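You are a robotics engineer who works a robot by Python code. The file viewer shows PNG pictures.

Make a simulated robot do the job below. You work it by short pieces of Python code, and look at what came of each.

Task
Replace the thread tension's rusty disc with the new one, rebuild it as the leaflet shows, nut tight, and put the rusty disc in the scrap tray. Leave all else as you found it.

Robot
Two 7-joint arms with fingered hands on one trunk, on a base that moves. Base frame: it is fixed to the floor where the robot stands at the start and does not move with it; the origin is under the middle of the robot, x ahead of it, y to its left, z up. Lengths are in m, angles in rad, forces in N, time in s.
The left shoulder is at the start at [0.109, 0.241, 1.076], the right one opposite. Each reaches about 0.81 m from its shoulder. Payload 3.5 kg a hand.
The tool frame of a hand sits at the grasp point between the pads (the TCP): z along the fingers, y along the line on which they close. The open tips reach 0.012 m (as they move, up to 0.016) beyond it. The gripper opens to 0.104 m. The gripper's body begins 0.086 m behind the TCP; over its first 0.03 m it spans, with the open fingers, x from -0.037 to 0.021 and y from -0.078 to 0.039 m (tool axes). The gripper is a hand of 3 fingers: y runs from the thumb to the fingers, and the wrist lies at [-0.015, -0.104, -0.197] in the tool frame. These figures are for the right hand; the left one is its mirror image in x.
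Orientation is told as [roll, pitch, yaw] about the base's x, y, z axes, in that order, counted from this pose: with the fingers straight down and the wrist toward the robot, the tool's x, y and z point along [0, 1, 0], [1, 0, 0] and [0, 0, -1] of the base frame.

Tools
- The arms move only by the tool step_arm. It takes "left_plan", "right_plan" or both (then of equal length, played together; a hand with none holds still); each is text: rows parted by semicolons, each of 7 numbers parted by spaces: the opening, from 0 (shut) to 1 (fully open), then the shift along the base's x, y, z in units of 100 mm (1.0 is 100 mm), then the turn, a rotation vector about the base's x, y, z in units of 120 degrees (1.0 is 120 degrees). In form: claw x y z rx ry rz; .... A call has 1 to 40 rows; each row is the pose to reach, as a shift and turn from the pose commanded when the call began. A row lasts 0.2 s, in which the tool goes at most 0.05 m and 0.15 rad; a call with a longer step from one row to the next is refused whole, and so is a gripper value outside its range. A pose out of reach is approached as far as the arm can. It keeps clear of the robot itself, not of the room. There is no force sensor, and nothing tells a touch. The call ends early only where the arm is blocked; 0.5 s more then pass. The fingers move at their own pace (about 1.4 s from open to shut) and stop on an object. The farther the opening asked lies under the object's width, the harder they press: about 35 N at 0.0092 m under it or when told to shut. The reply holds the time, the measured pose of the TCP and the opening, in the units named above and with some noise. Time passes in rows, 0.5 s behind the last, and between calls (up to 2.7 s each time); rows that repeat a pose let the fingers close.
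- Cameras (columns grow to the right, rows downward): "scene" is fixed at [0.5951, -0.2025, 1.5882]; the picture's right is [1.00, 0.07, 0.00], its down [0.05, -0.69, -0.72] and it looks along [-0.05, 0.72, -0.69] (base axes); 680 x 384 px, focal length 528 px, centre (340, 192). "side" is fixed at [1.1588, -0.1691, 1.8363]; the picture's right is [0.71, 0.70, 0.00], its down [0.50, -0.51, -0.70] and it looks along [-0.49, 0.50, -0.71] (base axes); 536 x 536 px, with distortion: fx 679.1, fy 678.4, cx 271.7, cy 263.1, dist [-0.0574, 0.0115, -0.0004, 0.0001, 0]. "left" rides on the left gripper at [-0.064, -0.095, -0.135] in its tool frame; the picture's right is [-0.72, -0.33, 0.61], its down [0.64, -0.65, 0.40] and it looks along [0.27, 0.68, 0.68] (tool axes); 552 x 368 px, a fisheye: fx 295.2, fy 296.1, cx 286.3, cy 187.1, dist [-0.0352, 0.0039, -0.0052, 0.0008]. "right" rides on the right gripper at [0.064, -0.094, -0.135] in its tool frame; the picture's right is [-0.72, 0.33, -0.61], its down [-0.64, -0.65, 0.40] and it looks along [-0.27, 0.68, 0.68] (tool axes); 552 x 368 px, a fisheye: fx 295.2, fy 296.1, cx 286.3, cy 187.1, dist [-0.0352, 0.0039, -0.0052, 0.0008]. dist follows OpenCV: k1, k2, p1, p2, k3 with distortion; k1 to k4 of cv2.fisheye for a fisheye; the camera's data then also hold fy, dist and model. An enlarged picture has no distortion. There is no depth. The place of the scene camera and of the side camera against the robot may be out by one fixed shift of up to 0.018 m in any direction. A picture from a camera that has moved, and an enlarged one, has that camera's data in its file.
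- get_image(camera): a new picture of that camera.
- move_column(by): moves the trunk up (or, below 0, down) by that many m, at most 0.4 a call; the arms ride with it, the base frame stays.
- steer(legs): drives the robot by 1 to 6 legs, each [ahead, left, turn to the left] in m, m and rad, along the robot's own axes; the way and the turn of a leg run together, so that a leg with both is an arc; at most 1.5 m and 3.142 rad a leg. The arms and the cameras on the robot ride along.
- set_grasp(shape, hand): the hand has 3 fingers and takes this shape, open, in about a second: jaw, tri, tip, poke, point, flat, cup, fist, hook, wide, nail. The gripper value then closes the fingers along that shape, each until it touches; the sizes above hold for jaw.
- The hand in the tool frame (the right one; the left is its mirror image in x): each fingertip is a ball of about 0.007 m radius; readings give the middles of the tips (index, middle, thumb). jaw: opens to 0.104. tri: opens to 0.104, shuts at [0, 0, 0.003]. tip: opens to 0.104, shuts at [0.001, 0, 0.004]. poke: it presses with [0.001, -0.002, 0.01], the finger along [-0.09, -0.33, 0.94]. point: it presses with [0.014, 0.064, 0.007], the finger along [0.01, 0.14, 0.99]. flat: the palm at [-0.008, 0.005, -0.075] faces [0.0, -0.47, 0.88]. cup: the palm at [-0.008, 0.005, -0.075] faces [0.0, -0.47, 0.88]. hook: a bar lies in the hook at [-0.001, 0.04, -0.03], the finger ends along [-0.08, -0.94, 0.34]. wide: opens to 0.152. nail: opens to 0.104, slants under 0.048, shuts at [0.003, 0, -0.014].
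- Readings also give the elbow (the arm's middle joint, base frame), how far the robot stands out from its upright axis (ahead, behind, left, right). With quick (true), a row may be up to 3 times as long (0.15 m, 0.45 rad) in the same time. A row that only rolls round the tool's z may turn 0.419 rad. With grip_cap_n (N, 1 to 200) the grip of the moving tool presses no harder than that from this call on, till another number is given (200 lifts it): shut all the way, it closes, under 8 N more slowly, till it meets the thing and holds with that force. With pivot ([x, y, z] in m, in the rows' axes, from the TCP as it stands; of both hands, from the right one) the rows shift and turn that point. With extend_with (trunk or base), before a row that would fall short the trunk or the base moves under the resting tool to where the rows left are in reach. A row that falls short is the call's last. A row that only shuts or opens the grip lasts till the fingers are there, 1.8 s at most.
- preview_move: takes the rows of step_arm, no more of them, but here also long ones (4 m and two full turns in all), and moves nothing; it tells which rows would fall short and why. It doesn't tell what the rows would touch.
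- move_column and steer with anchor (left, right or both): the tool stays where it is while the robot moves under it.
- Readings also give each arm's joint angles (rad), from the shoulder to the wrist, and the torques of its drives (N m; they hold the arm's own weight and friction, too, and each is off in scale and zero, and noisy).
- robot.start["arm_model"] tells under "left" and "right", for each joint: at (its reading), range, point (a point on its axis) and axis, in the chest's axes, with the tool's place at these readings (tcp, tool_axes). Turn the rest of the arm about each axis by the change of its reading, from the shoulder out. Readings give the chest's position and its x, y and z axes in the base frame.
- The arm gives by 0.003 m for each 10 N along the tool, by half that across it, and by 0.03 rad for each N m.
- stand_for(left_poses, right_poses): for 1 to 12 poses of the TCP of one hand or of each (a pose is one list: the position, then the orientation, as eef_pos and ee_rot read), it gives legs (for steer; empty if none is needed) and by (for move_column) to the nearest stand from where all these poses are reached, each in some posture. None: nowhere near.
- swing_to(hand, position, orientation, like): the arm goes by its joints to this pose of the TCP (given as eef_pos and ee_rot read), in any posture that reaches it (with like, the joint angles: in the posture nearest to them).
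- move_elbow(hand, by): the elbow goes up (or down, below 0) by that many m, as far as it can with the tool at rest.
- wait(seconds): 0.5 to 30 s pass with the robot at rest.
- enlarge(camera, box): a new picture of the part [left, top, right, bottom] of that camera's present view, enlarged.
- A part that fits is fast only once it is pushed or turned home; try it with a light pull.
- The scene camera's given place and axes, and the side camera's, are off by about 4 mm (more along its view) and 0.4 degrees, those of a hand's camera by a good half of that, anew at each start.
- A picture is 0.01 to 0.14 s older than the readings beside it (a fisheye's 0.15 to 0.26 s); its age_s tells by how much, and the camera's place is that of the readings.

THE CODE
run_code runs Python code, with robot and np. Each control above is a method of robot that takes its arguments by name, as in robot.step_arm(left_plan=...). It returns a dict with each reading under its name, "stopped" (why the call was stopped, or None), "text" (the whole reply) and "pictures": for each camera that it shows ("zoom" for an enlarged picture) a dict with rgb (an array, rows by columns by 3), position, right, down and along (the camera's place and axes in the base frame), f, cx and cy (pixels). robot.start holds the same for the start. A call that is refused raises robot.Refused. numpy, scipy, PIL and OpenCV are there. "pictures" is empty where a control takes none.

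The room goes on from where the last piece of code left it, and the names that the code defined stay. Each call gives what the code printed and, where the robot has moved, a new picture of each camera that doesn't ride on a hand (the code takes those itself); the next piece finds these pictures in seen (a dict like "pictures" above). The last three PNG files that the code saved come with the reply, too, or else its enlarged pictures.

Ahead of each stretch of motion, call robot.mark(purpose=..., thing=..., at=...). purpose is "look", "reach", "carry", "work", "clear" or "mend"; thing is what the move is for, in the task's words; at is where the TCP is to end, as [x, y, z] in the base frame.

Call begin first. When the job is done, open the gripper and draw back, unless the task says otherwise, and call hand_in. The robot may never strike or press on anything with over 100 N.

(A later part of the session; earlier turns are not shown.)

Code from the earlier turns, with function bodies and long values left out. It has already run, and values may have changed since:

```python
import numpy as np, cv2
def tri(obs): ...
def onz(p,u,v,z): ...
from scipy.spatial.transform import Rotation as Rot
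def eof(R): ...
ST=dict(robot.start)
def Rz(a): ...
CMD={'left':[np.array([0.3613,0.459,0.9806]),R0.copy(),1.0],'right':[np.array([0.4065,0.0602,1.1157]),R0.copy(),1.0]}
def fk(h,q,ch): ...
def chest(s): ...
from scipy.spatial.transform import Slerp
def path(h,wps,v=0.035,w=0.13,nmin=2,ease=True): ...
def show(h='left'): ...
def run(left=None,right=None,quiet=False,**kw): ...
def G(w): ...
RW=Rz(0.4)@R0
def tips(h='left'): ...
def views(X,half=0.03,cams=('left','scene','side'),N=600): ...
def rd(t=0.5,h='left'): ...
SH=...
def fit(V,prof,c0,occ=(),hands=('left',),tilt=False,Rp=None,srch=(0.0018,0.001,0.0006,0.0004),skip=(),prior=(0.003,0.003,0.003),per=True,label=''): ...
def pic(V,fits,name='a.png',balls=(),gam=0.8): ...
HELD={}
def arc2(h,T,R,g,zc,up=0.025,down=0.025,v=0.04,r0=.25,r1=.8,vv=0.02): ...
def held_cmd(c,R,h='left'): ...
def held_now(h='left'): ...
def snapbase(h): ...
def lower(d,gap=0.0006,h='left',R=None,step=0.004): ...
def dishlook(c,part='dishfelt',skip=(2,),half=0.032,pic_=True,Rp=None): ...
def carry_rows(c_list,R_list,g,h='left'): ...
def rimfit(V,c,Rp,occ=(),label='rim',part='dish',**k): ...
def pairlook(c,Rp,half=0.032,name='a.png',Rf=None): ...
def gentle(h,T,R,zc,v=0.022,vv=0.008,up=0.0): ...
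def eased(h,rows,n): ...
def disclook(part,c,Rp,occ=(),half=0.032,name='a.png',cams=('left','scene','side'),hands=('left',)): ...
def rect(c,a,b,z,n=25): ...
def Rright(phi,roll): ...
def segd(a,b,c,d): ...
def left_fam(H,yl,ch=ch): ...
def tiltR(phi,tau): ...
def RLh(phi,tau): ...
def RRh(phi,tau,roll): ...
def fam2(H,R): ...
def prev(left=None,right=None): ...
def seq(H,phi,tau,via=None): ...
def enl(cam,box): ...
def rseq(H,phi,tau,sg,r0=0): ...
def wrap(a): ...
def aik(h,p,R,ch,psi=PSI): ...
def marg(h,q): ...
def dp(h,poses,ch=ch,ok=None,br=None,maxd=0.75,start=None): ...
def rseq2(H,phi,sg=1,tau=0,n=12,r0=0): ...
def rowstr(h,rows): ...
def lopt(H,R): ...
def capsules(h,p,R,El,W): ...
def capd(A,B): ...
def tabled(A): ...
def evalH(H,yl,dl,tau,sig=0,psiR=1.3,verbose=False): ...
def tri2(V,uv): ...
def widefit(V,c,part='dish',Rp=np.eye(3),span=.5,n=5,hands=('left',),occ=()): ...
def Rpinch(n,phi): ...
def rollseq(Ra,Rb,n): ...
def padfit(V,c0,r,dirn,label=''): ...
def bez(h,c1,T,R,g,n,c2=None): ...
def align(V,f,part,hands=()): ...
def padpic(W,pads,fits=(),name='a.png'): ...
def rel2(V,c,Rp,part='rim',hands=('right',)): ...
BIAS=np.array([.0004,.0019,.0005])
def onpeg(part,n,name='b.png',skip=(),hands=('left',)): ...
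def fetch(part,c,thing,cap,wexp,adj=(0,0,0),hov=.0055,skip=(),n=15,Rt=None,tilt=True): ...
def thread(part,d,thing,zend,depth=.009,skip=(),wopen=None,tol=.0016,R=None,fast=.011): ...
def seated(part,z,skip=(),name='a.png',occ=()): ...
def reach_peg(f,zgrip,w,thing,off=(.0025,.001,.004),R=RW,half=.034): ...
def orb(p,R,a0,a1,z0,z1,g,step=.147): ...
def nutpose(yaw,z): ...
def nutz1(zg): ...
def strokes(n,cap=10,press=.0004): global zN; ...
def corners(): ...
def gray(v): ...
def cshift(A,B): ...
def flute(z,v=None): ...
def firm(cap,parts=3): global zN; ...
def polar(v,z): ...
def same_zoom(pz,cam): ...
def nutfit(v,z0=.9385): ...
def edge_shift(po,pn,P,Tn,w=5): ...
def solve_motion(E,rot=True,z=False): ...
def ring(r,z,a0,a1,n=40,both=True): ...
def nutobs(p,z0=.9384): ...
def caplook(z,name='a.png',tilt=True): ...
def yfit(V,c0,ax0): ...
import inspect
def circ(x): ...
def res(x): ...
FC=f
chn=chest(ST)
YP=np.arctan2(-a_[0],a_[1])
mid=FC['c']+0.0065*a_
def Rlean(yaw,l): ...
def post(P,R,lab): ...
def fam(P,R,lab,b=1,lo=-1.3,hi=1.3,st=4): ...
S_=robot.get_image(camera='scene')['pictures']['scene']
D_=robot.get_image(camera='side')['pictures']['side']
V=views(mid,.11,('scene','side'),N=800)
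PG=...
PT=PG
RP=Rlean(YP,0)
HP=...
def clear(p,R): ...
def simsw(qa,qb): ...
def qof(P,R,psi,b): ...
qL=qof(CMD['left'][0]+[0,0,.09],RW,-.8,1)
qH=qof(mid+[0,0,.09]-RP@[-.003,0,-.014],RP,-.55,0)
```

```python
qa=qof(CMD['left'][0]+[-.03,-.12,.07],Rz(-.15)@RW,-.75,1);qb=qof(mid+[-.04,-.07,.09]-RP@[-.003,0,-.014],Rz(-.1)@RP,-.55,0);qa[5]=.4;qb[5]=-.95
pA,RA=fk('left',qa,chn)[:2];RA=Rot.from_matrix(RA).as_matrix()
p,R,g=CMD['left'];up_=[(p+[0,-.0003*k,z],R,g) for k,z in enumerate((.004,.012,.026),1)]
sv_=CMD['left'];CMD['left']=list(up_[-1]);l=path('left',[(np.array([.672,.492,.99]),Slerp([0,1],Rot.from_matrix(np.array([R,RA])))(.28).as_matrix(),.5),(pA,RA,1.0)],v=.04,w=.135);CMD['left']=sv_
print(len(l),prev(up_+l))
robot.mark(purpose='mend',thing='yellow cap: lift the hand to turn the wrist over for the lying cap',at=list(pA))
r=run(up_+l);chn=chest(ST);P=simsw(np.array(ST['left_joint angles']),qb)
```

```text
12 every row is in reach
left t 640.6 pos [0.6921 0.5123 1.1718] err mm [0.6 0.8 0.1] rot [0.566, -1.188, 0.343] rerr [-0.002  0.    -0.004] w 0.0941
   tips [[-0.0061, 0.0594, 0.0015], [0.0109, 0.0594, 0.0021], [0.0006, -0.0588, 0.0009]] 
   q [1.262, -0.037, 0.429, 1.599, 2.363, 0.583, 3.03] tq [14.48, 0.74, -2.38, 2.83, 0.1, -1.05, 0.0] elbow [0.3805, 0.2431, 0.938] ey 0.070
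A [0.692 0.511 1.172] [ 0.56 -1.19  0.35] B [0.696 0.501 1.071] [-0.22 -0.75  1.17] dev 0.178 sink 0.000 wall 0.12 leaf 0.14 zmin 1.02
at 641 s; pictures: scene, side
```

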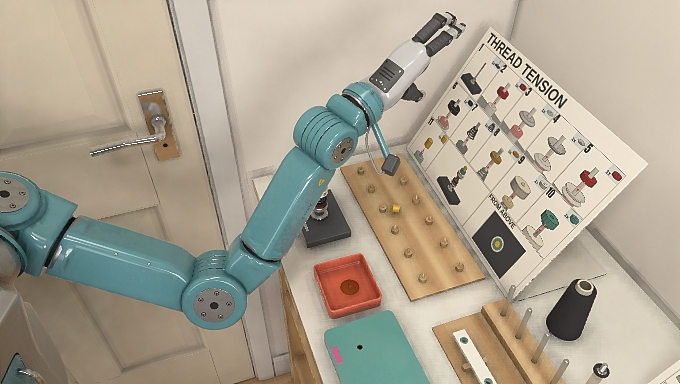

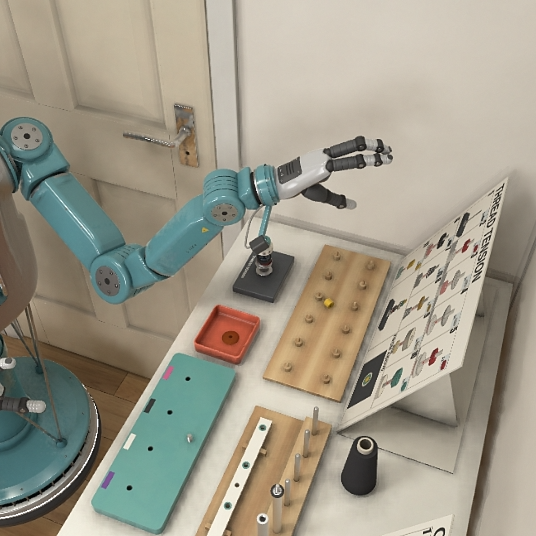

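```python
pB,RB=fk('left',qb,chn)[:2];RB=Rot.from_matrix(RB).as_matrix()
robot.mark(purpose='mend',thing='yellow cap: turn the wrist over to pinch the lying cap across',at=list(pB))
r=robot.swing_to(hand='left',position=[float(x) for x in pB],orientation=[float(x) for x in eof(RB)],like=[float(x) for x in qb]);ST.update(r);print(r['stopped']);CMD['left']=[pB,RB,1.0];show()
r=robot.set_grasp(shape='nail',hand='left');ST.update(r);CMD['left'][2]=1.0;show()
V=views(mid,.02,('scene','side'));f=fit(V,SH['cap'],FC['c'],Rp=FC['R'],tilt=True,per=True,hands=(),srch=(.0015,.001,.0005,.0004),label='cap lying');pic(V,[f],'a.png');FC=f
```

```text
None
left t 645.4 pos [0.6966 0.5011 1.0695] err mm [ 0.7  0.2 -1.1] rot [-0.219, -0.745, 1.171] rerr [-0.001 -0.002 -0.001] w 0.1033
   tips [[-0.0061, 0.0587, 0.0029], [0.0109, 0.0594, 0.0021], [0.001, -0.0602, 0.0016]] 
   q [1.292, -0.03, 0.353, 1.475, -0.998, -1.093, 0.492] tq [15.35, 1.61, -2.22, 2.91, -0.04, 0.63, -0.05] elbow [0.3838, 0.2427, 0.9475] ey 0.068
left t 646.4 pos [0.6967 0.5011 1.0693] err mm [ 0.8  0.2 -1.3] rot [-0.219, -0.745, 1.171] rerr [-0.001 -0.002 -0.001] w 0.0978
   tips [[-0.0004, 0.057, 0.0017], [0.0097, -0.0035, -0.042], [0.001, -0.0602, 0.0016]] 
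   q [1.29, -0.03, 0.353, 1.473, -1.0, -1.091, 0.494] tq [15.46, 1.35, -2.38, 3.16, -0.09, 0.73, -0.06] elbow [0.382, 0.2422, 0.948] ey 0.069
cap lying c [656.86 498.55 865.06] axis [-0.981  0.194  0.003] inl 85%  scene(-0.01,-0.00|98% 95) side(-0.00,-0.01|87% 88)
at 647 s; pictures: scene, side, a.png
```

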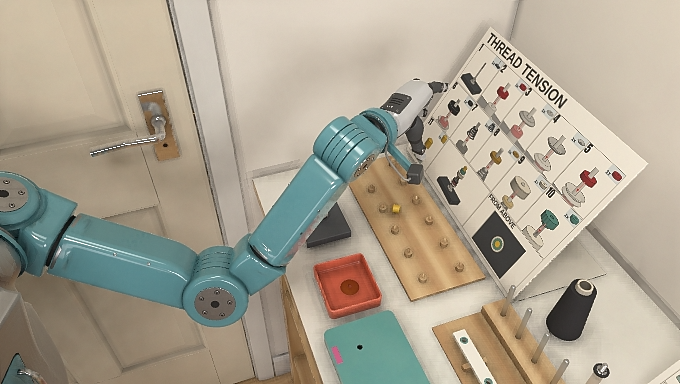

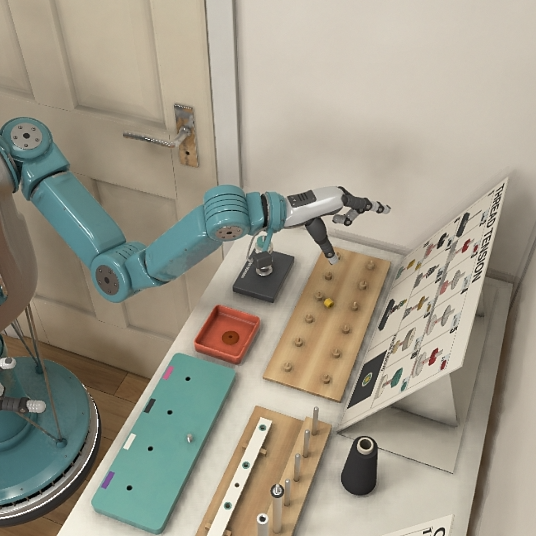

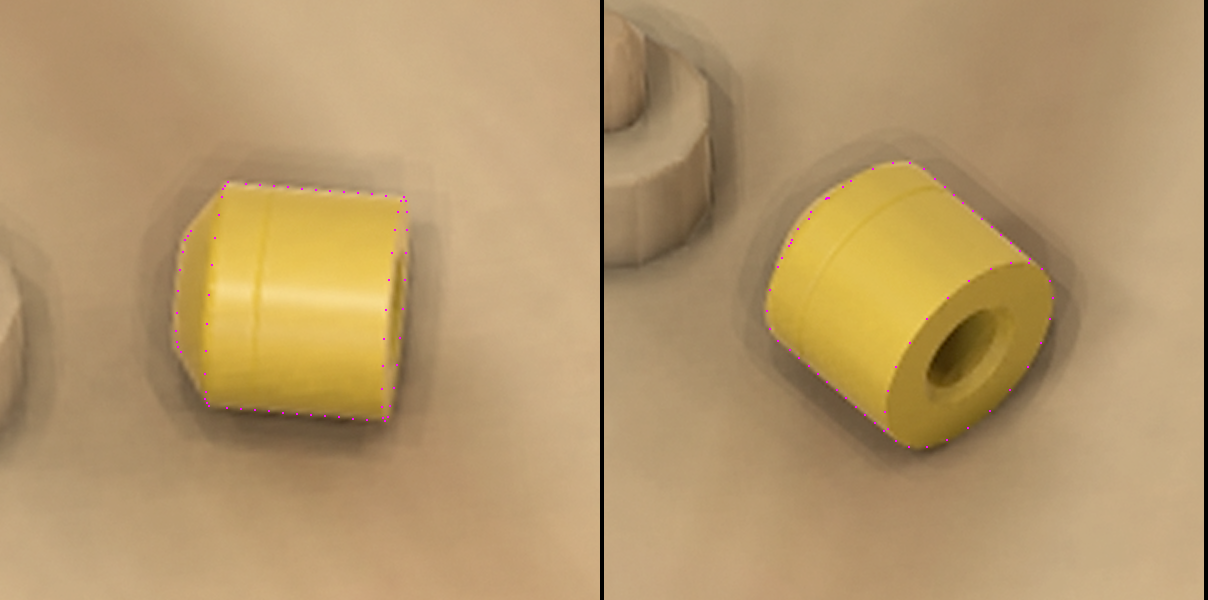

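```python
a_=FC['R'][:,2].copy();a_[2]=0;a_/=np.linalg.norm(a_);YP=np.arctan2(-a_[0],a_[1]);RP=Rlean(YP,0);mid=FC['c']+0.0058*a_
T=mid+[0,0,.011]-RP@[-.001,0,-.014]-BIAS
p=CMD['left'][0];c1=np.array([.66,.50,1.0]);T1=T+[0,0,.04]
l=path('left',[(T1,RP,G(.027)),(T,RP,G(.027))],v=.03,w=.13)
for x in l: print(np.round(x[0],3),round(x[2],2),end='; ')
print(prev(l))
robot.mark(purpose='reach',thing='yellow cap',at=list(T));run(l,quiet=True);rd()
V=views(mid+[0,0,.006],.036);pic(V,[FC],'a.png',balls=[t+BIAS for t in tips()[::2]]);print([np.round(RP.T@(t+BIAS-mid)*1000,1) for t in tips()])
```

```text
[0.692 0.501 1.055] 0.93; [0.687 0.5   1.037] 0.85; [0.681 0.5   1.017] 0.76; [0.675 0.5   0.993] 0.66; [0.668 0.499 0.968] 0.55; [0.661 0.499 0.943] 0.44; [0.655 0.498 0.92 ] 0.34; [0.65  0.498 0.899] 0.26; [0.65  0.498 0.879] 0.26; [0.65  0.498 0.862] 0.26; every row is in reach
left t 652.0 pos [0.6506 0.4966 0.8612] err mm [ 0.8 -1.4 -0.4] rot [0.002, -0.003, 1.376] rerr [0.003 0.001 0.001] w 0.0272
   tips [[-0.003, 0.0214, -0.0139], [0.0089, -0.0034, -0.0477], [-0.0035, -0.0208, -0.0148]] 
   q [1.286, 0.169, 0.316, 1.054, -0.737, -1.658, 0.805] tq [16.22, 1.93, -0.96, 3.98, -0.24, 0.27, -0.07] elbow [0.3772, 0.2993, 0.9483] ey 0.123
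[array([ -3.1,  20.2, -10.6]), array([  8.7,  -4.7, -44.4]), array([ -3.6, -22. , -11.4])]
at 653 s; pictures: scene, side, a.png
```

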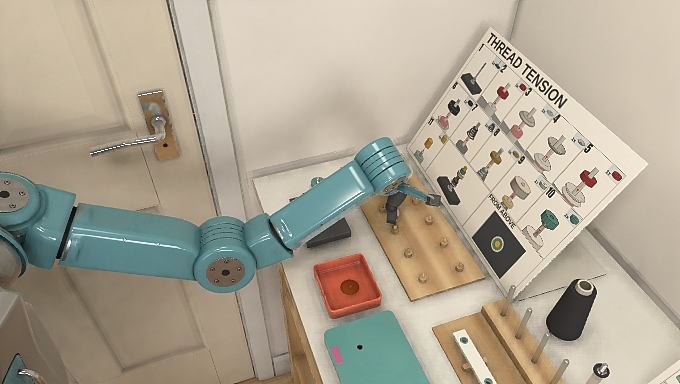

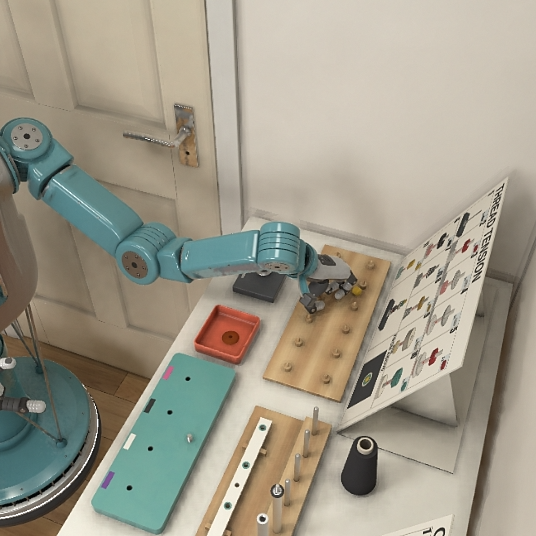

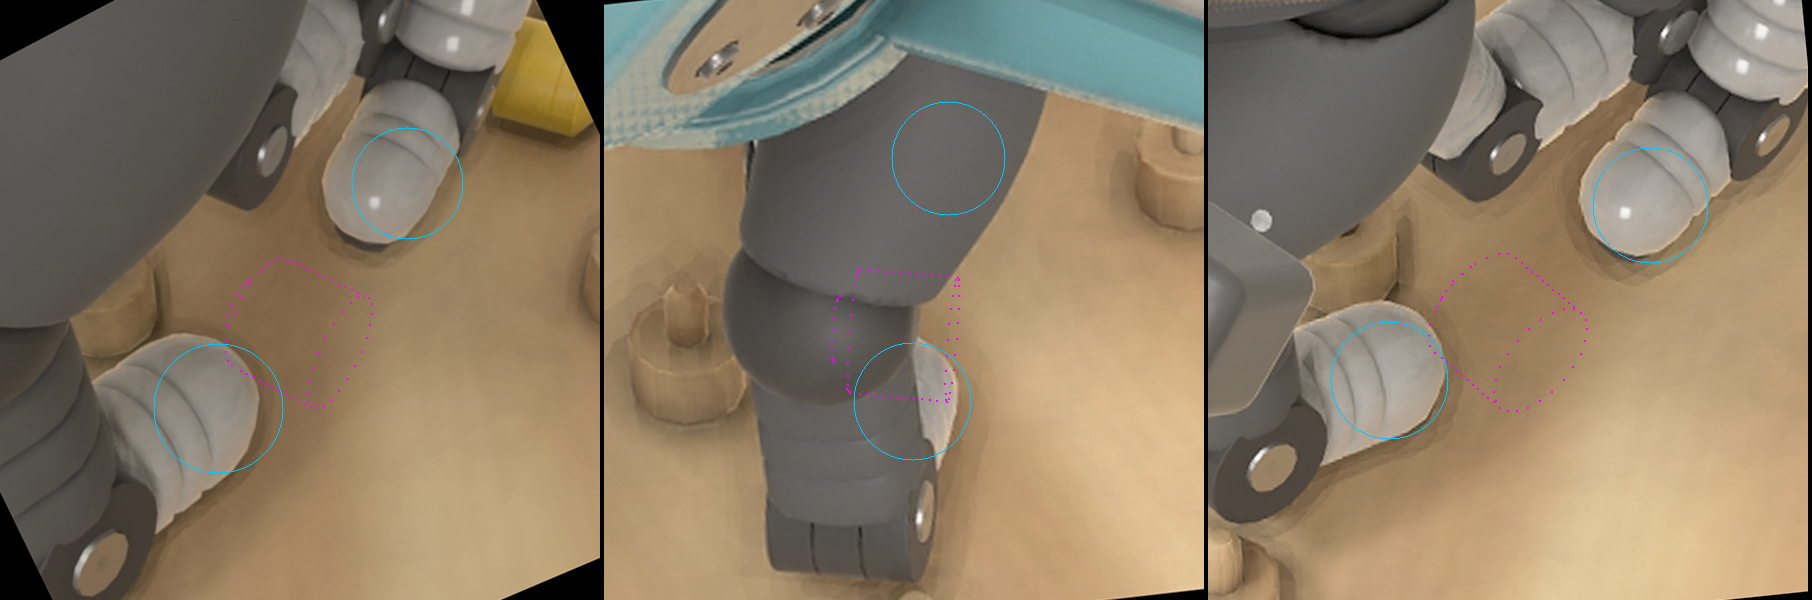

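```python
D_=robot.get_image(camera='side')['pictures']['side'];c1=onz(D_,356,290,0.865);print(c1)
V=views(c1,.045);pic(V,[],'a.png')
V2=views(c1,.045);pic(V2,[],'b.png')
```

```text
[0.6559 0.5729 0.865 ]
at 656 s; pictures: a.png, b.png
```

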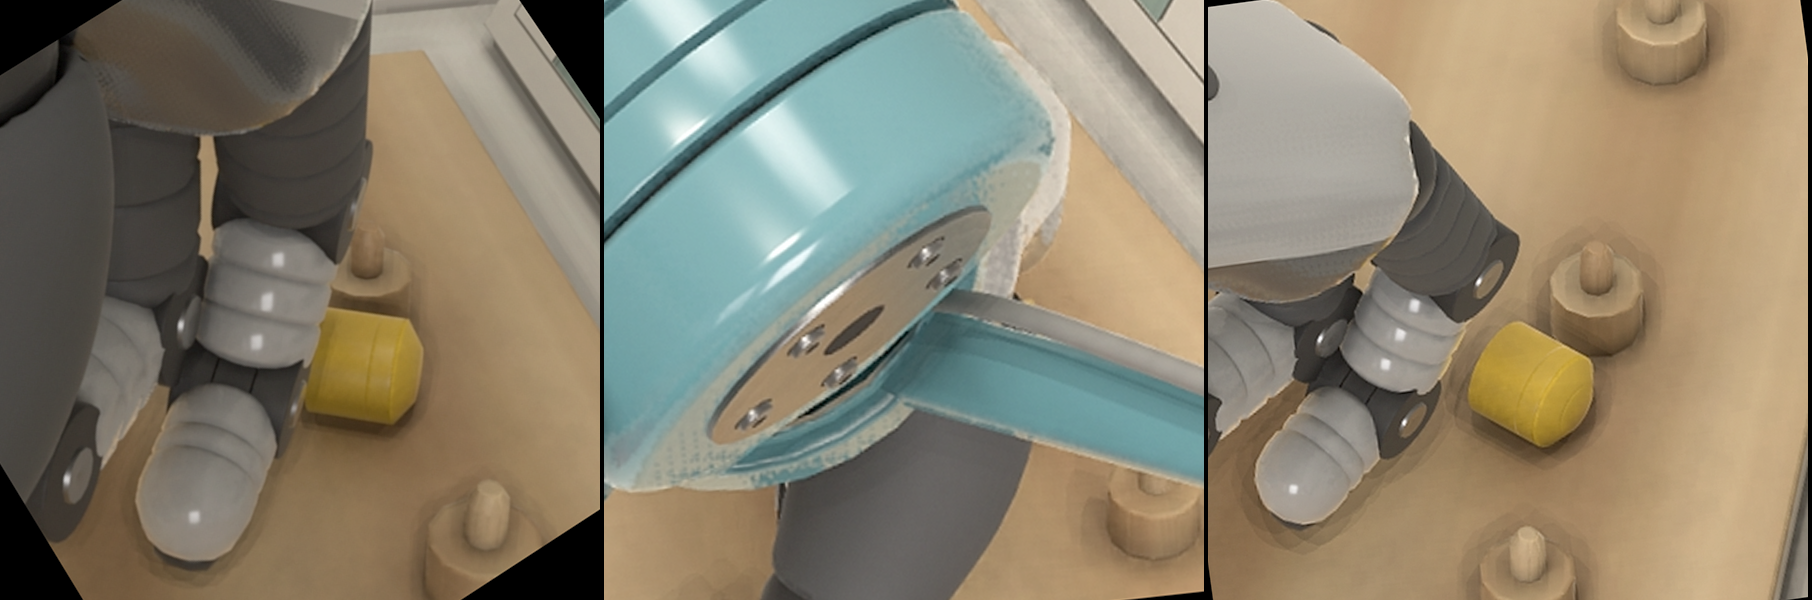

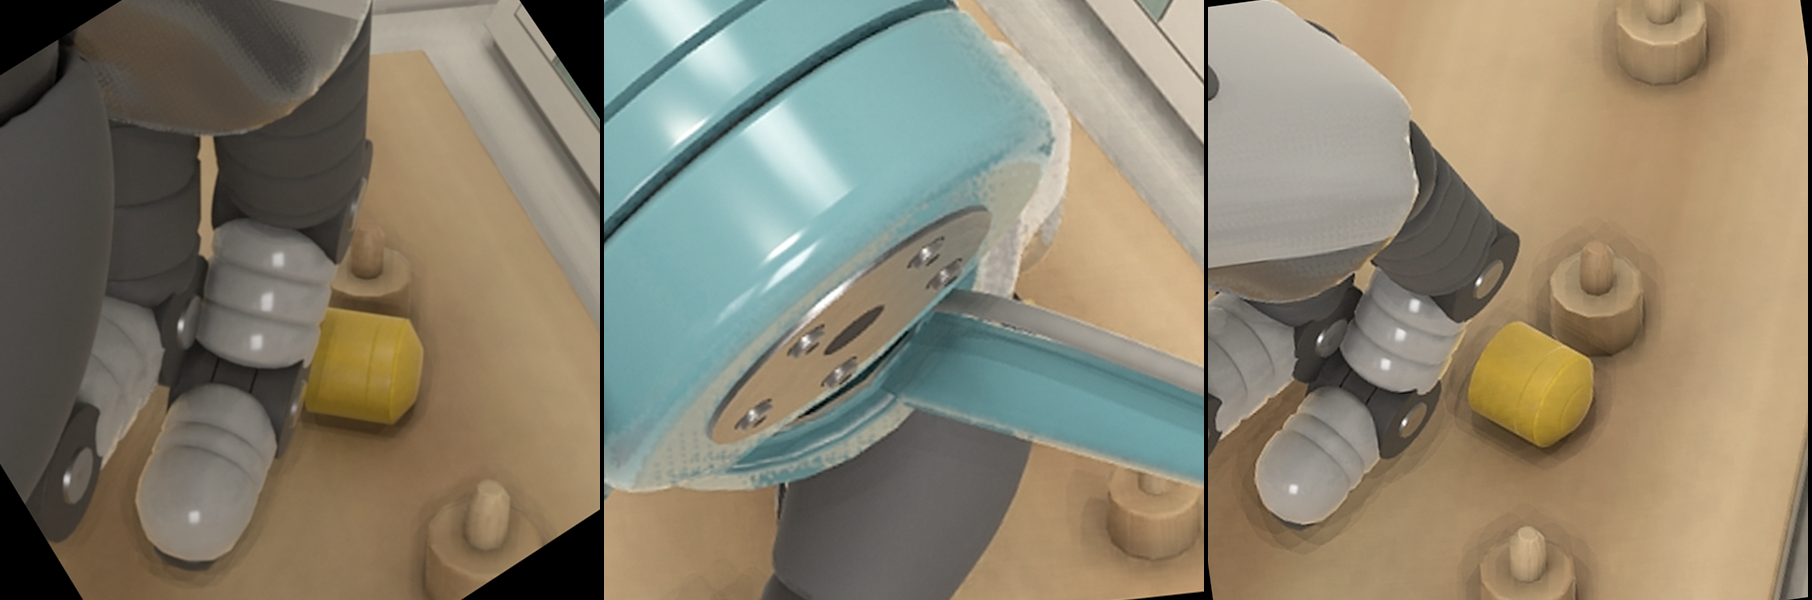

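```python
Vs=views(np.array([.661,.566,.865]),.025,('left','side'))
best=None
for yw in(0,.2,.4):
    a=np.array([np.cos(yw),np.sin(yw),0]);Rp=Rz(yw)@Rot.from_rotvec([0,np.pi/2,0]).as_matrix()
    m=onz(V[2],322,383,0.8651);c=m-.0068*a
    f=fit(Vs[1:],SH['cap'],c,Rp=Rp,tilt=True,per=False,hands=(),srch=(.0015,.001,.0005,.0004),prior=(.003,.003,.00005),label='cap')
FC=f;pic(Vs,[f],'a.png')
print('F1',onz(V[2],389,283,.8666),'F2',onz(V[2],320,575,.8666),'F0',onz(V[2],453,15,.8666))
print(chest(ST))
```

```text
cap c [662.62 560.8  865.1 ] axis [ 0.998 -0.061  0.032] inl 88% 
cap c [662.62 560.78 865.1 ] axis [ 0.998 -0.057  0.031] inl 91% 
cap c [662.88 560.04 865.1 ] axis [0.997 0.033 0.076] inl 77% 
F1 [0.666  0.582  0.8666] F2 [0.6898 0.528  0.8666] F0 [0.6429 0.6347 0.8666]
(array([0.0905, 0.0007, 1.0796]), array([[ 0.9683,  0.    ,  0.2497],
       [ 0.    ,  1.    ,  0.    ],
       [-0.2497,  0.    ,  0.9683]]))
at 658 s; pictures: a.png
```

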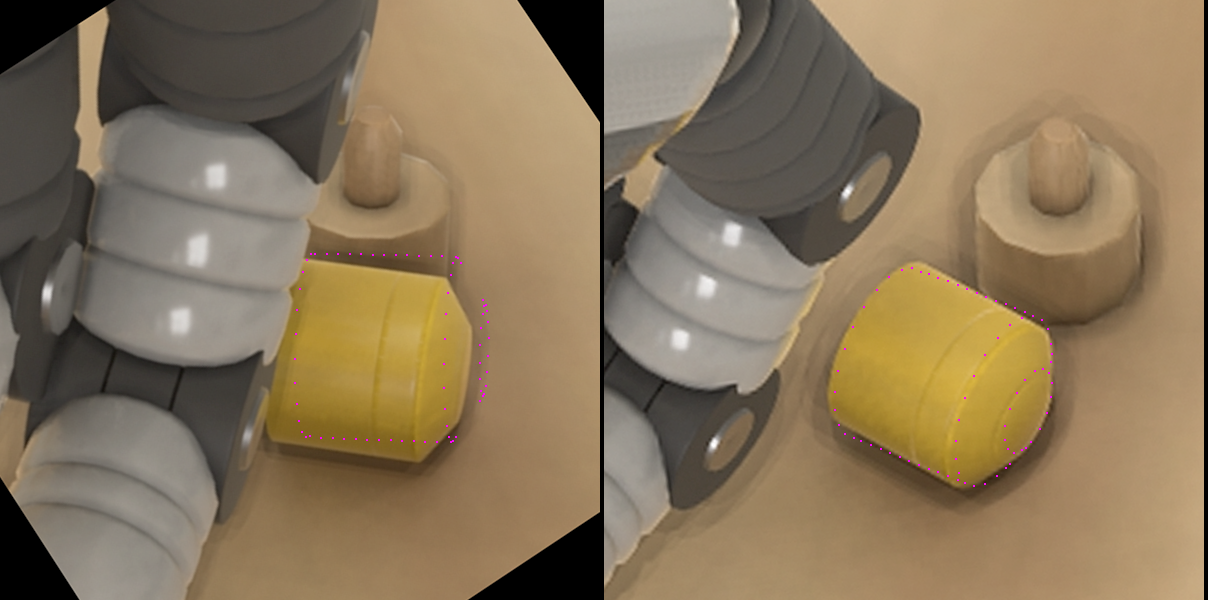

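```python
PT['F1']=np.array([.666,.582,.8666]);PT['N1']=np.array([.6012,.5518,.8666]);PT['F0']=np.array([.6429,.6347,.8666])
a_=np.array([.998,-.057,0]);a_/=np.linalg.norm(a_);cE=np.array([.66262,.56078,.8651]);midE=cE+.0071*a_;YE=np.arctan2(a_[1],a_[0]);RE=Rlean(YE,0);NO=np.array([-.003,0,-.014])
T=midE+[0,0,.012]-RE@NO-BIAS;p,R,g=CMD['left']
l=arc2('left',T,RE,g,p[2]+.034,up=.022,down=.022,v=.03,vv=.012)
for x in l: print(np.round(x[0],3),round(eof(x[1])[2],2),end='; ')
print(prev(l))
SP2=np.array([.668,.486,.8651]);RS2=Rlean(1.98,-.35);print(prev(l+[(SP2+[0,0,.02]-RS2@NO,RS2,g),(SP2-RS2@NO,RS2,g)]))
post(T,RE,'end pinch');post(SP2-RS2@NO,RS2,'lay')
```

```text
[0.65  0.498 0.871] 1.38; [0.65  0.5   0.886] 1.29; [0.652 0.505 0.892] 1.16; [0.654 0.511 0.894] 1.03; [0.656 0.517 0.895] 0.9; [0.658 0.524 0.895] 0.77; [0.66  0.53  0.896] 0.64; [0.661 0.536 0.895] 0.51; [0.663 0.542 0.895] 0.38; [0.665 0.548 0.894] 0.25; [0.667 0.554 0.893] 0.12; [0.669 0.559 0.887] -0.01; [0.669 0.561 0.872] -0.06; [0.669 0.561 0.863] -0.06; every row is in reach
every row is in reach
end pinch W [0.57 0.58 1.06]
     b0 m0.55 q[ 1.93  0.39  1.99  0.58 -1.42 -1.09 -1.17] el[0.38 0.38 1.09] psi (np.float64(-2.62), np.float64(2.3))
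     b1 m0.55 q[1.93 0.39 1.99 0.58 1.72 1.09 1.97] el[0.38 0.38 1.09] psi (np.float64(-2.62), np.float64(2.3))
     b2 m0.09 q[-1.    2.48 -0.04  0.58 -2.76 -0.78 -0.95] el[0.34 0.43 1.12] psi (np.float64(2.25), np.float64(3.09))
     b3 m0.14 q[-1.01  2.42  0.17  0.58  0.12  0.76  2.27] el[0.34 0.44 1.12] psi (np.float64(2.25), np.float64(3.09))
lay W [0.64 0.36 1.03]
     b0 m0.49 q[ 1.95  0.63 -2.06  0.94  1.2  -1.51  2.46] el[0.37 0.4  1.1 ] psi (np.float64(-2.15), np.float64(2.36))
     b1 m0.49 q[ 1.95  0.63 -2.06  0.94 -1.94  1.51 -0.68] el[0.37 0.4  1.1 ] psi (np.float64(-2.51), np.float64(2.36))
     b2 m0.02 q[-1.12  2.55  0.9   0.94  1.34 -1.44  2.48] el[0.37 0.39 1.11] psi 
     b3 m0.02 q[-1.12  2.55  0.9   0.94 -1.8   1.44 -0.66] el[0.37 0.39 1.11] psi
at 661 s; pictures: scene, side
```

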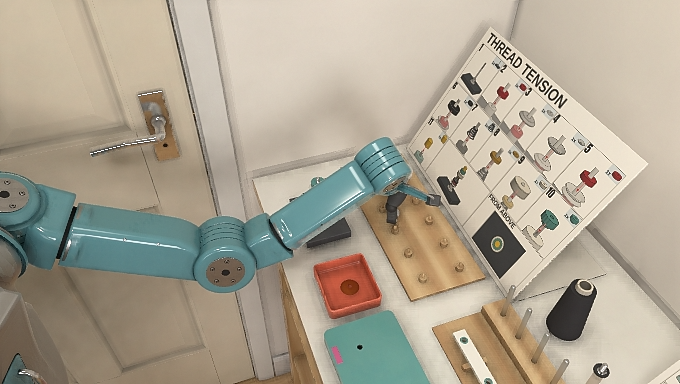

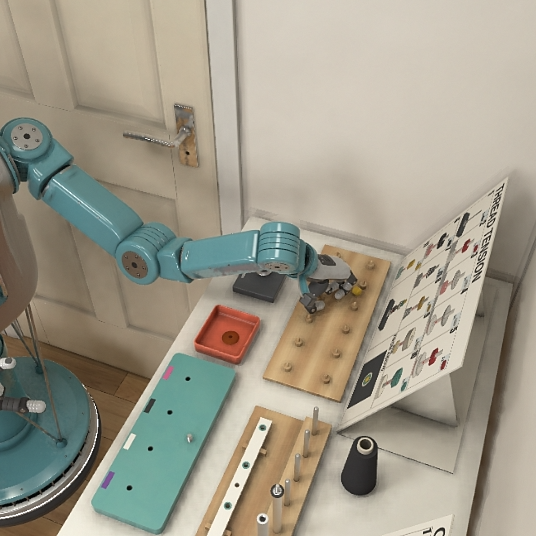

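```python
RE=Rlean(YE,.2);T=midE+[0,0,.012]-RE@NO-BIAS
l=arc2('left',T,RE,g,p[2]+.036,up=.022,down=.026,v=.03,vv=.009)
robot.mark(purpose='mend',thing='yellow cap: pinch it by its ends',at=list(T));run(l,quiet=True);rd()
V=views(midE+[0,0,.006],.036)
f=fit(V[1:],SH['cap'],cE,Rp=FC['R'],tilt=True,per=True,srch=(.0015,.001,.0005,.0004),label='cap');FC=f
pic(V,[FC],'a.png',balls=[t+BIAS for t in tips()[::2]]);print([np.round(RE.T@(t+BIAS-midE)*1000,1) for t in tips()])
```

```text
left t 664.8 pos [0.6701 0.5639 0.8642] err mm [ 0.5 -0.3  0.7] rot [0.2, -0.003, -0.057] rerr [-0.    -0.003  0.   ] w 0.0272
   tips [[-0.003, 0.0214, -0.0139], [0.0089, -0.0034, -0.0477], [-0.0035, -0.0208, -0.0148]] 
   q [1.304, 0.48, 0.379, 0.897, 0.157, -1.389, -0.731] tq [14.81, 4.01, -0.43, 4.16, 0.36, 0.34, -0.03] elbow [0.3502, 0.3905, 0.9686] ey 0.217
cap c [662.49 560.9  865.01] axis [ 0.998 -0.057  0.024] inl 83%  scene(-0.02,-0.08|97% 106) side(0.03,-0.00|87% 99)
[array([  2.3,  21.8, -12.5]), array([ 14.2,  -3.1, -46.2]), array([  1.8, -20.4, -13.3])]
at 665 s; pictures: scene, side, a.png
```

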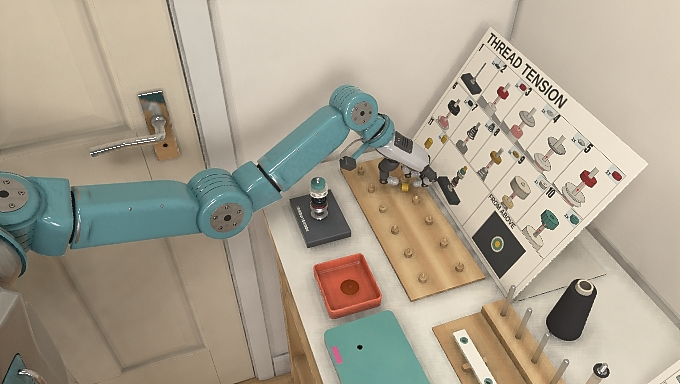

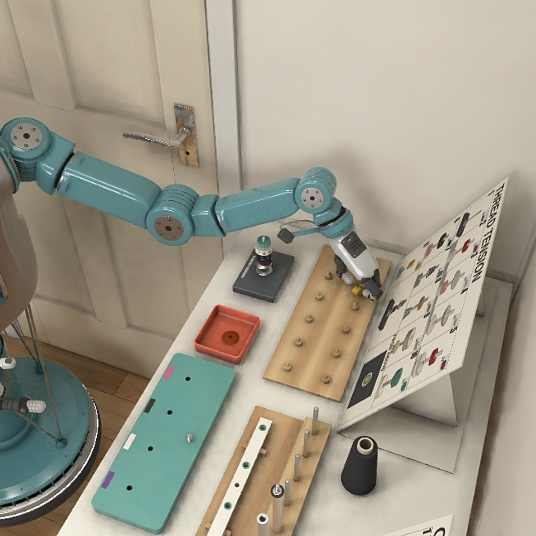

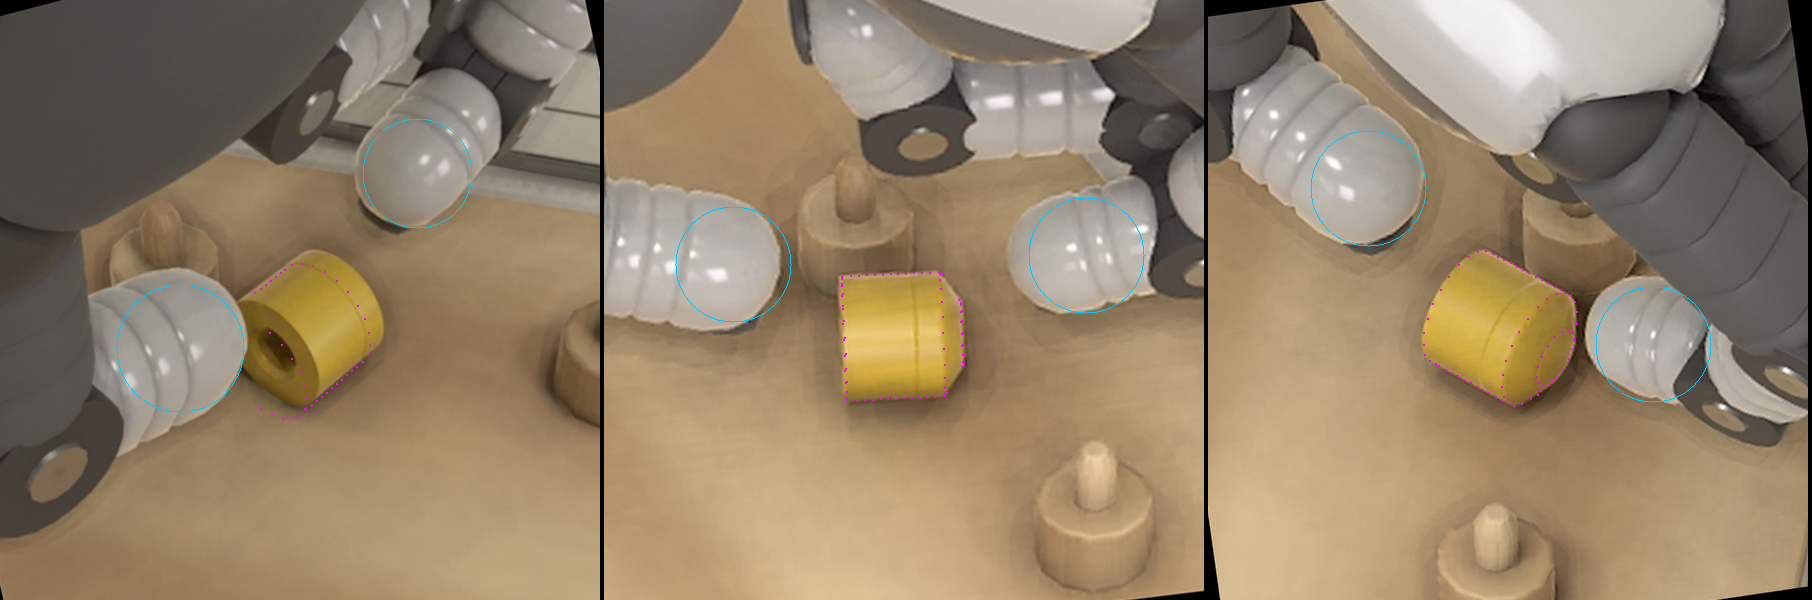

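```python
tp=tips();ci=padfit(V[1:],tp[0]+BIAS+[-.002,0,0],.0072,-a_,'index');ct=padfit(V[1:],tp[2]+BIAS+[-.002,0,0],.008,a_,'thumb')
padpic(V[1:],[(ci,.0072),(ct,.008)],[FC]);midE=FC['c']+.0071*a_
Rh=Rlean(YE,0);print(np.round(Rh.T@(ci-midE)*1e3,1),np.round(Rh.T@(ct-midE)*1e3,1))
p,R,g=CMD['left'];print('in tool',np.round(R.T@(ci-p)*1e3,1),np.round(R.T@(ct-p)*1e3,1))
```

```text
index [689.41 560.39 876.86]
thumb [647.01 561.84 877.97]
[  1.   19.8 -11.9] [  0.  -22.6 -13. ]
in tool [  0.   20.  -13.6] [ -0.7 -22.5 -14.9]
at 665 s; pictures: a.png
```

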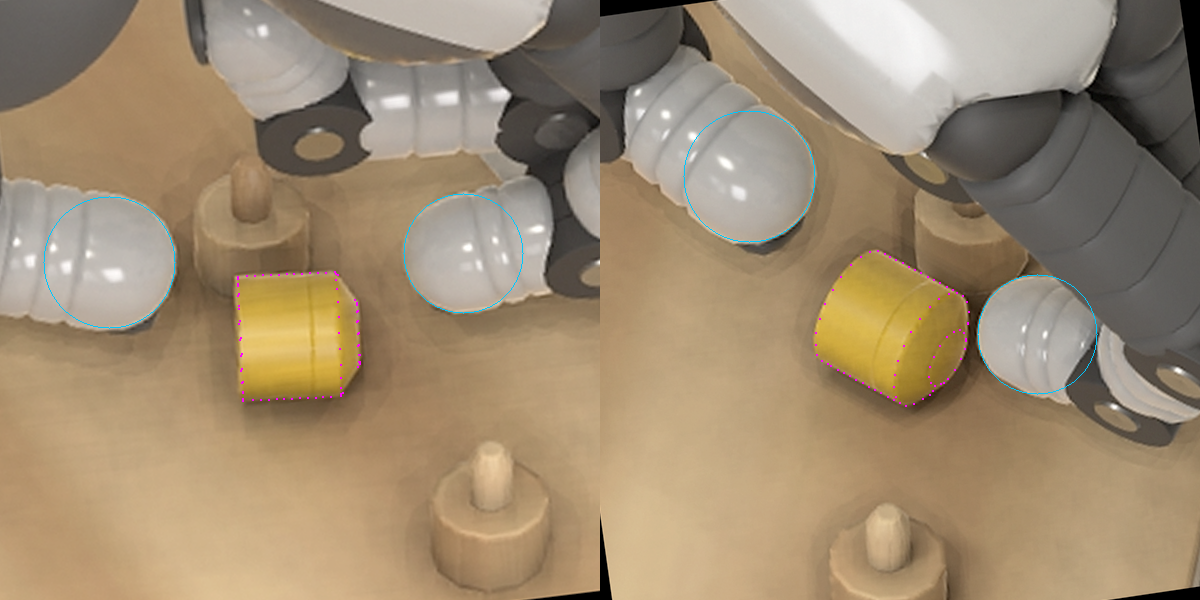

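```python
p,R,g=CMD['left'];dl=Rh@np.array([-.0005,.001,0]);T=p+dl+[0,0,-.0108]
robot.mark(purpose='mend',thing='yellow cap: pinch it by its ends',at=list(T))
run([(p+dl*s+[0,0,-z],R,g) for s,z in((.6,.003),(1,.007),(1,.0097),(1,.0108))]+[(T,R,G(.009))],quiet=True,grip_cap_n=4);show()
V=views(midE+[0,0,.003],.03)
f=fit(V[1:],SH['cap'],FC['c'],Rp=FC['R'],tilt=True,per=True,srch=(.0015,.001,.0005,.0004),label='cap');pic(V,[f],'a.png');rd()
```

```text
left t 667.9 pos [0.6709 0.5631 0.8529] err mm [ 0.3 -0.5  0.2] rot [0.2, -0.003, -0.057] rerr [-0.    -0.003  0.   ] w 0.0112
   tips [[-0.0028, 0.0118, -0.0141], [0.0086, -0.0045, -0.0514], [-0.0021, -0.0141, -0.0152]] 
   q [1.285, 0.476, 0.384, 0.89, 0.161, -1.365, -0.733] tq [14.32, 4.02, 0.06, 4.14, 0.44, 0.31, -0.09] elbow [0.3476, 0.3887, 0.9633] ey 0.217
cap c [661.25 560.37 865.88] axis [ 0.997 -0.073 -0.034] inl 92%  scene(-0.02,0.01|93% 62) side(0.02,0.00|94% 58)
left t 669.7 pos [0.6709 0.5631 0.853 ] err mm [ 0.3 -0.5  0.3] rot [0.2, -0.003, -0.057] rerr [-0.    -0.003  0.   ] w 0.0105
   tips [[-0.0028, 0.0118, -0.0141], [0.0092, -0.0042, -0.0544], [-0.0021, -0.0141, -0.0152]] 
   q [1.285, 0.476, 0.384, 0.89, 0.161, -1.365, -0.733] tq [14.37, 4.33, -0.19, 4.05, 0.37, 0.3, -0.08] elbow [0.3476, 0.3887, 0.9633] ey 0.217
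at 670 s; pictures: scene, side, a.png
```

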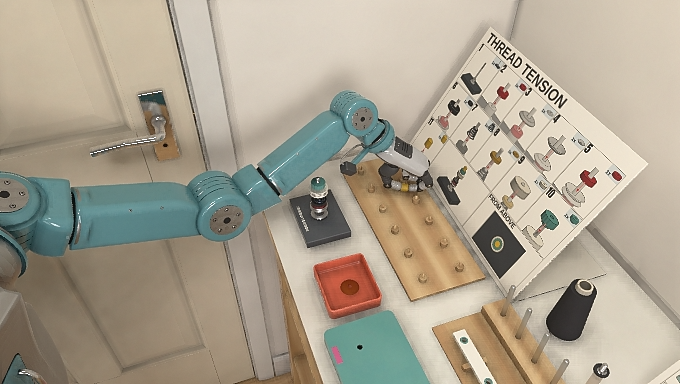

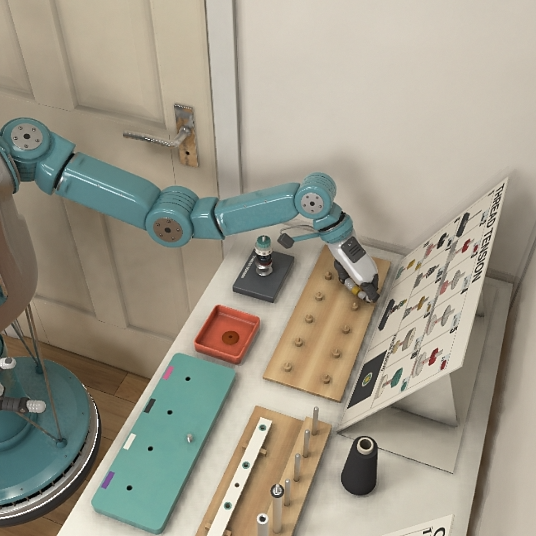

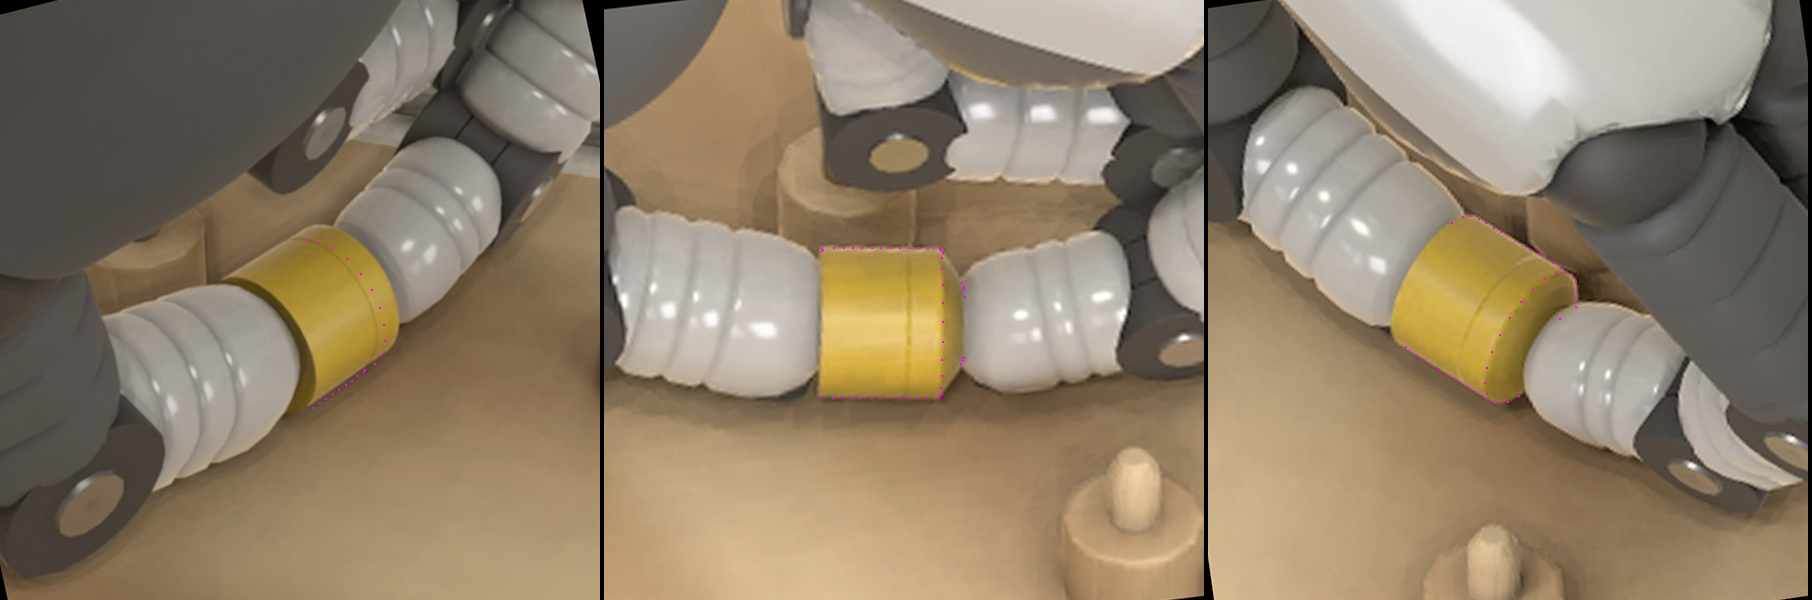

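```python
held_cmd(f['c'],f['R']);p,R,g=CMD['left'];om=HELD['left'][0]+.0071*HELD['left'][1]
RS2=Rlean(1.98,-.3);T=SP2+[0,0,.004]-RS2@om
l=arc2('left',T,RS2,g,p[2]+.036,up=.03,down=.028,v=.03,vv=.009)
for x in l: print(np.round(x[0]+x[1]@om,3),round(eof(x[1])[2],2),end='; ')
print(prev(l))
robot.mark(purpose='mend',thing='yellow cap: lay it where it can be pinched across',at=list(T));run(l,quiet=True);rd()
c,Rr=held_now();V=views(c+[0,.005,.003],.036)
pic(V,[dict(c=c,R=Rr,prof=SH['cap'],occ=[],balls=[])],'a.png')
```

```text
in tool [ -1.09  -9.16 -13.69] [-0.023  0.999  0.03 ]
[0.668 0.56  0.872] -0.06; [0.668 0.56  0.884] -0.03; [0.668 0.557 0.896] 0.09; [0.668 0.553 0.9  ] 0.22; [0.668 0.548 0.901] 0.34; [0.668 0.543 0.901] 0.47; [0.668 0.538 0.901] 0.6; [0.668 0.533 0.902] 0.72; [0.668 0.528 0.902] 0.85; [0.668 0.523 0.902] 0.98; [0.668 0.518 0.902] 1.11; [0.668 0.514 0.902] 1.24; [0.668 0.509 0.902] 1.37; [0.668 0.504 0.901] 1.49; [0.668 0.499 0.901] 1.62; [0.668 0.494 0.901] 1.74; [0.668 0.489 0.899] 1.87; [0.668 0.486 0.888] 1.98; [0.668 0.486 0.876] 1.98; [0.668 0.486 0.869] 1.98; every row is in reach
left t 677.0 pos [0.6701 0.4897 0.8548] err mm [ 0.4  0.7 -1.1] rot [-0.299, 0.0, 1.977] rerr [-0.     0.001 -0.003] w 0.0097
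   tips [[-0.0028, 0.0118, -0.0141], [0.0089, -0.0039, -0.0533], [-0.002, -0.0145, -0.0146]] 
   q [1.346, 0.14, 0.25, 0.859, -0.848, -1.693, 1.602] tq [16.68, 1.62, -1.13, 4.01, -0.39, 0.13, -0.08] elbow [0.3867, 0.2895, 0.9646] ey 0.110
at 678 s; pictures: scene, side, a.png
```

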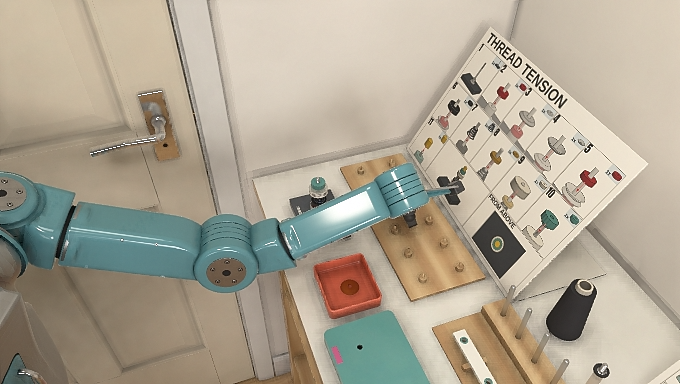

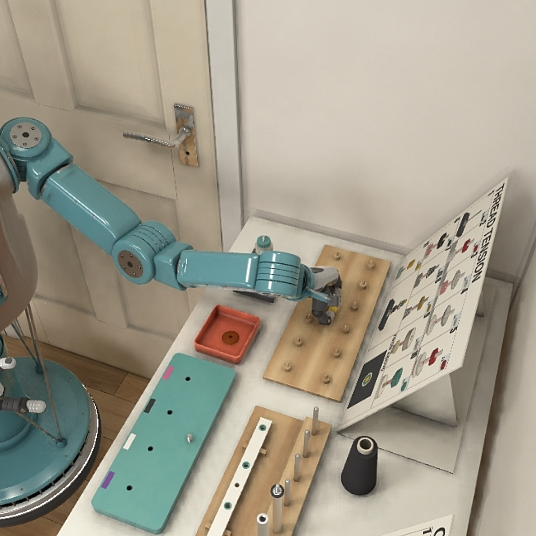

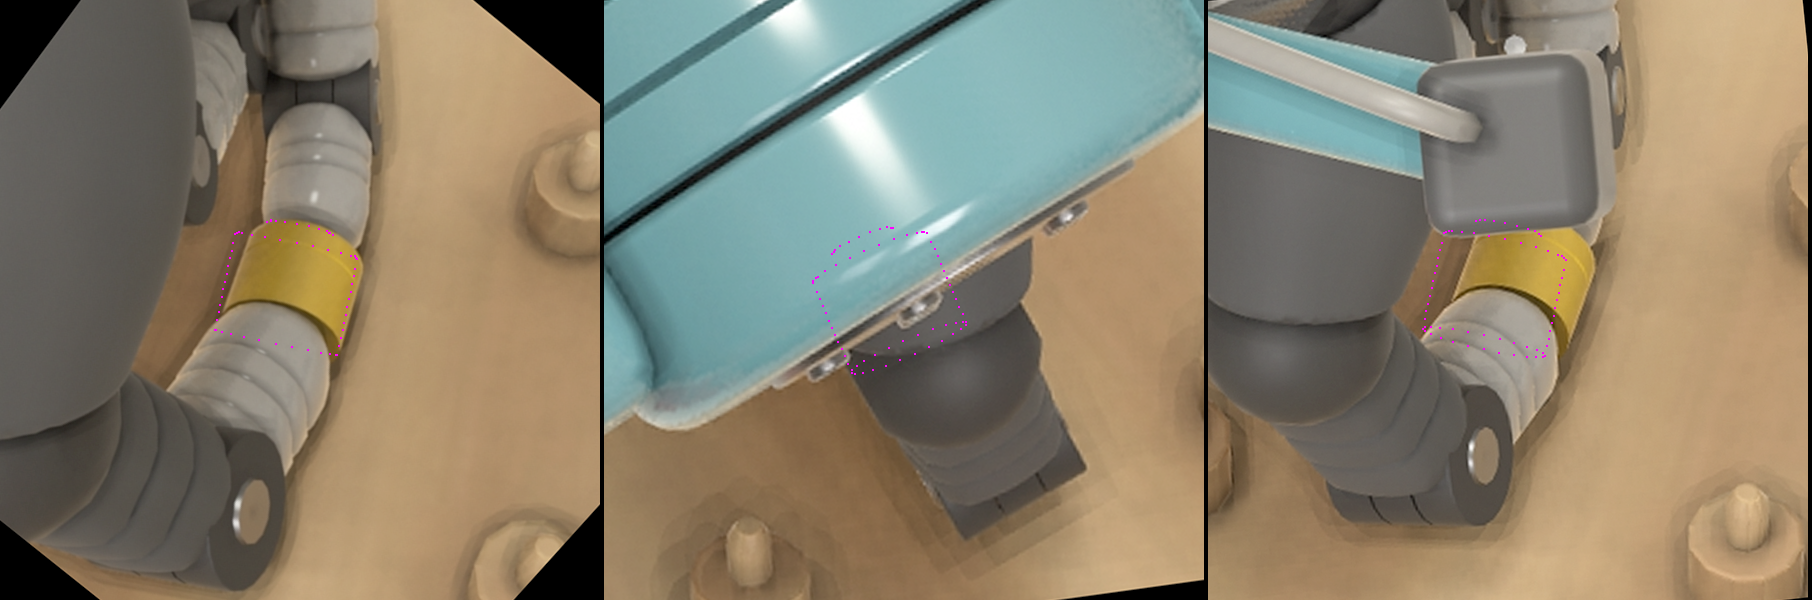

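```python
p,R,g=CMD['left'];T=p+[0,0,-.0031]
robot.mark(purpose='mend',thing='yellow cap: lay it where it can be pinched across',at=list(T))
run([(p+[0,0,-.002],R,g),(T,R,g),(T,R,g),(T,R,G(.014)),(T,R,G(.02)),(T,R,G(.027))],quiet=True,grip_cap_n=200);rd()
V=views(SP2,.036);pic(V,[],'a.png')
```

```text
left t 680.5 pos [0.671  0.4911 0.852 ] err mm [ 1.3  2.1 -0.8] rot [-0.299, 0.0, 1.977] rerr [-0.     0.001 -0.003] w 0.026
   tips [[-0.0029, 0.0199, -0.013], [0.0092, -0.0039, -0.0479], [-0.0023, -0.022, -0.0146]] 
   q [1.34, 0.14, 0.251, 0.857, -0.848, -1.688, 1.606] tq [16.67, 1.72, -1.2, 3.87, -0.38, 0.15, -0.13] elbow [0.385, 0.2911, 0.9648] ey 0.112
at 681 s; pictures: scene, side, a.png
```

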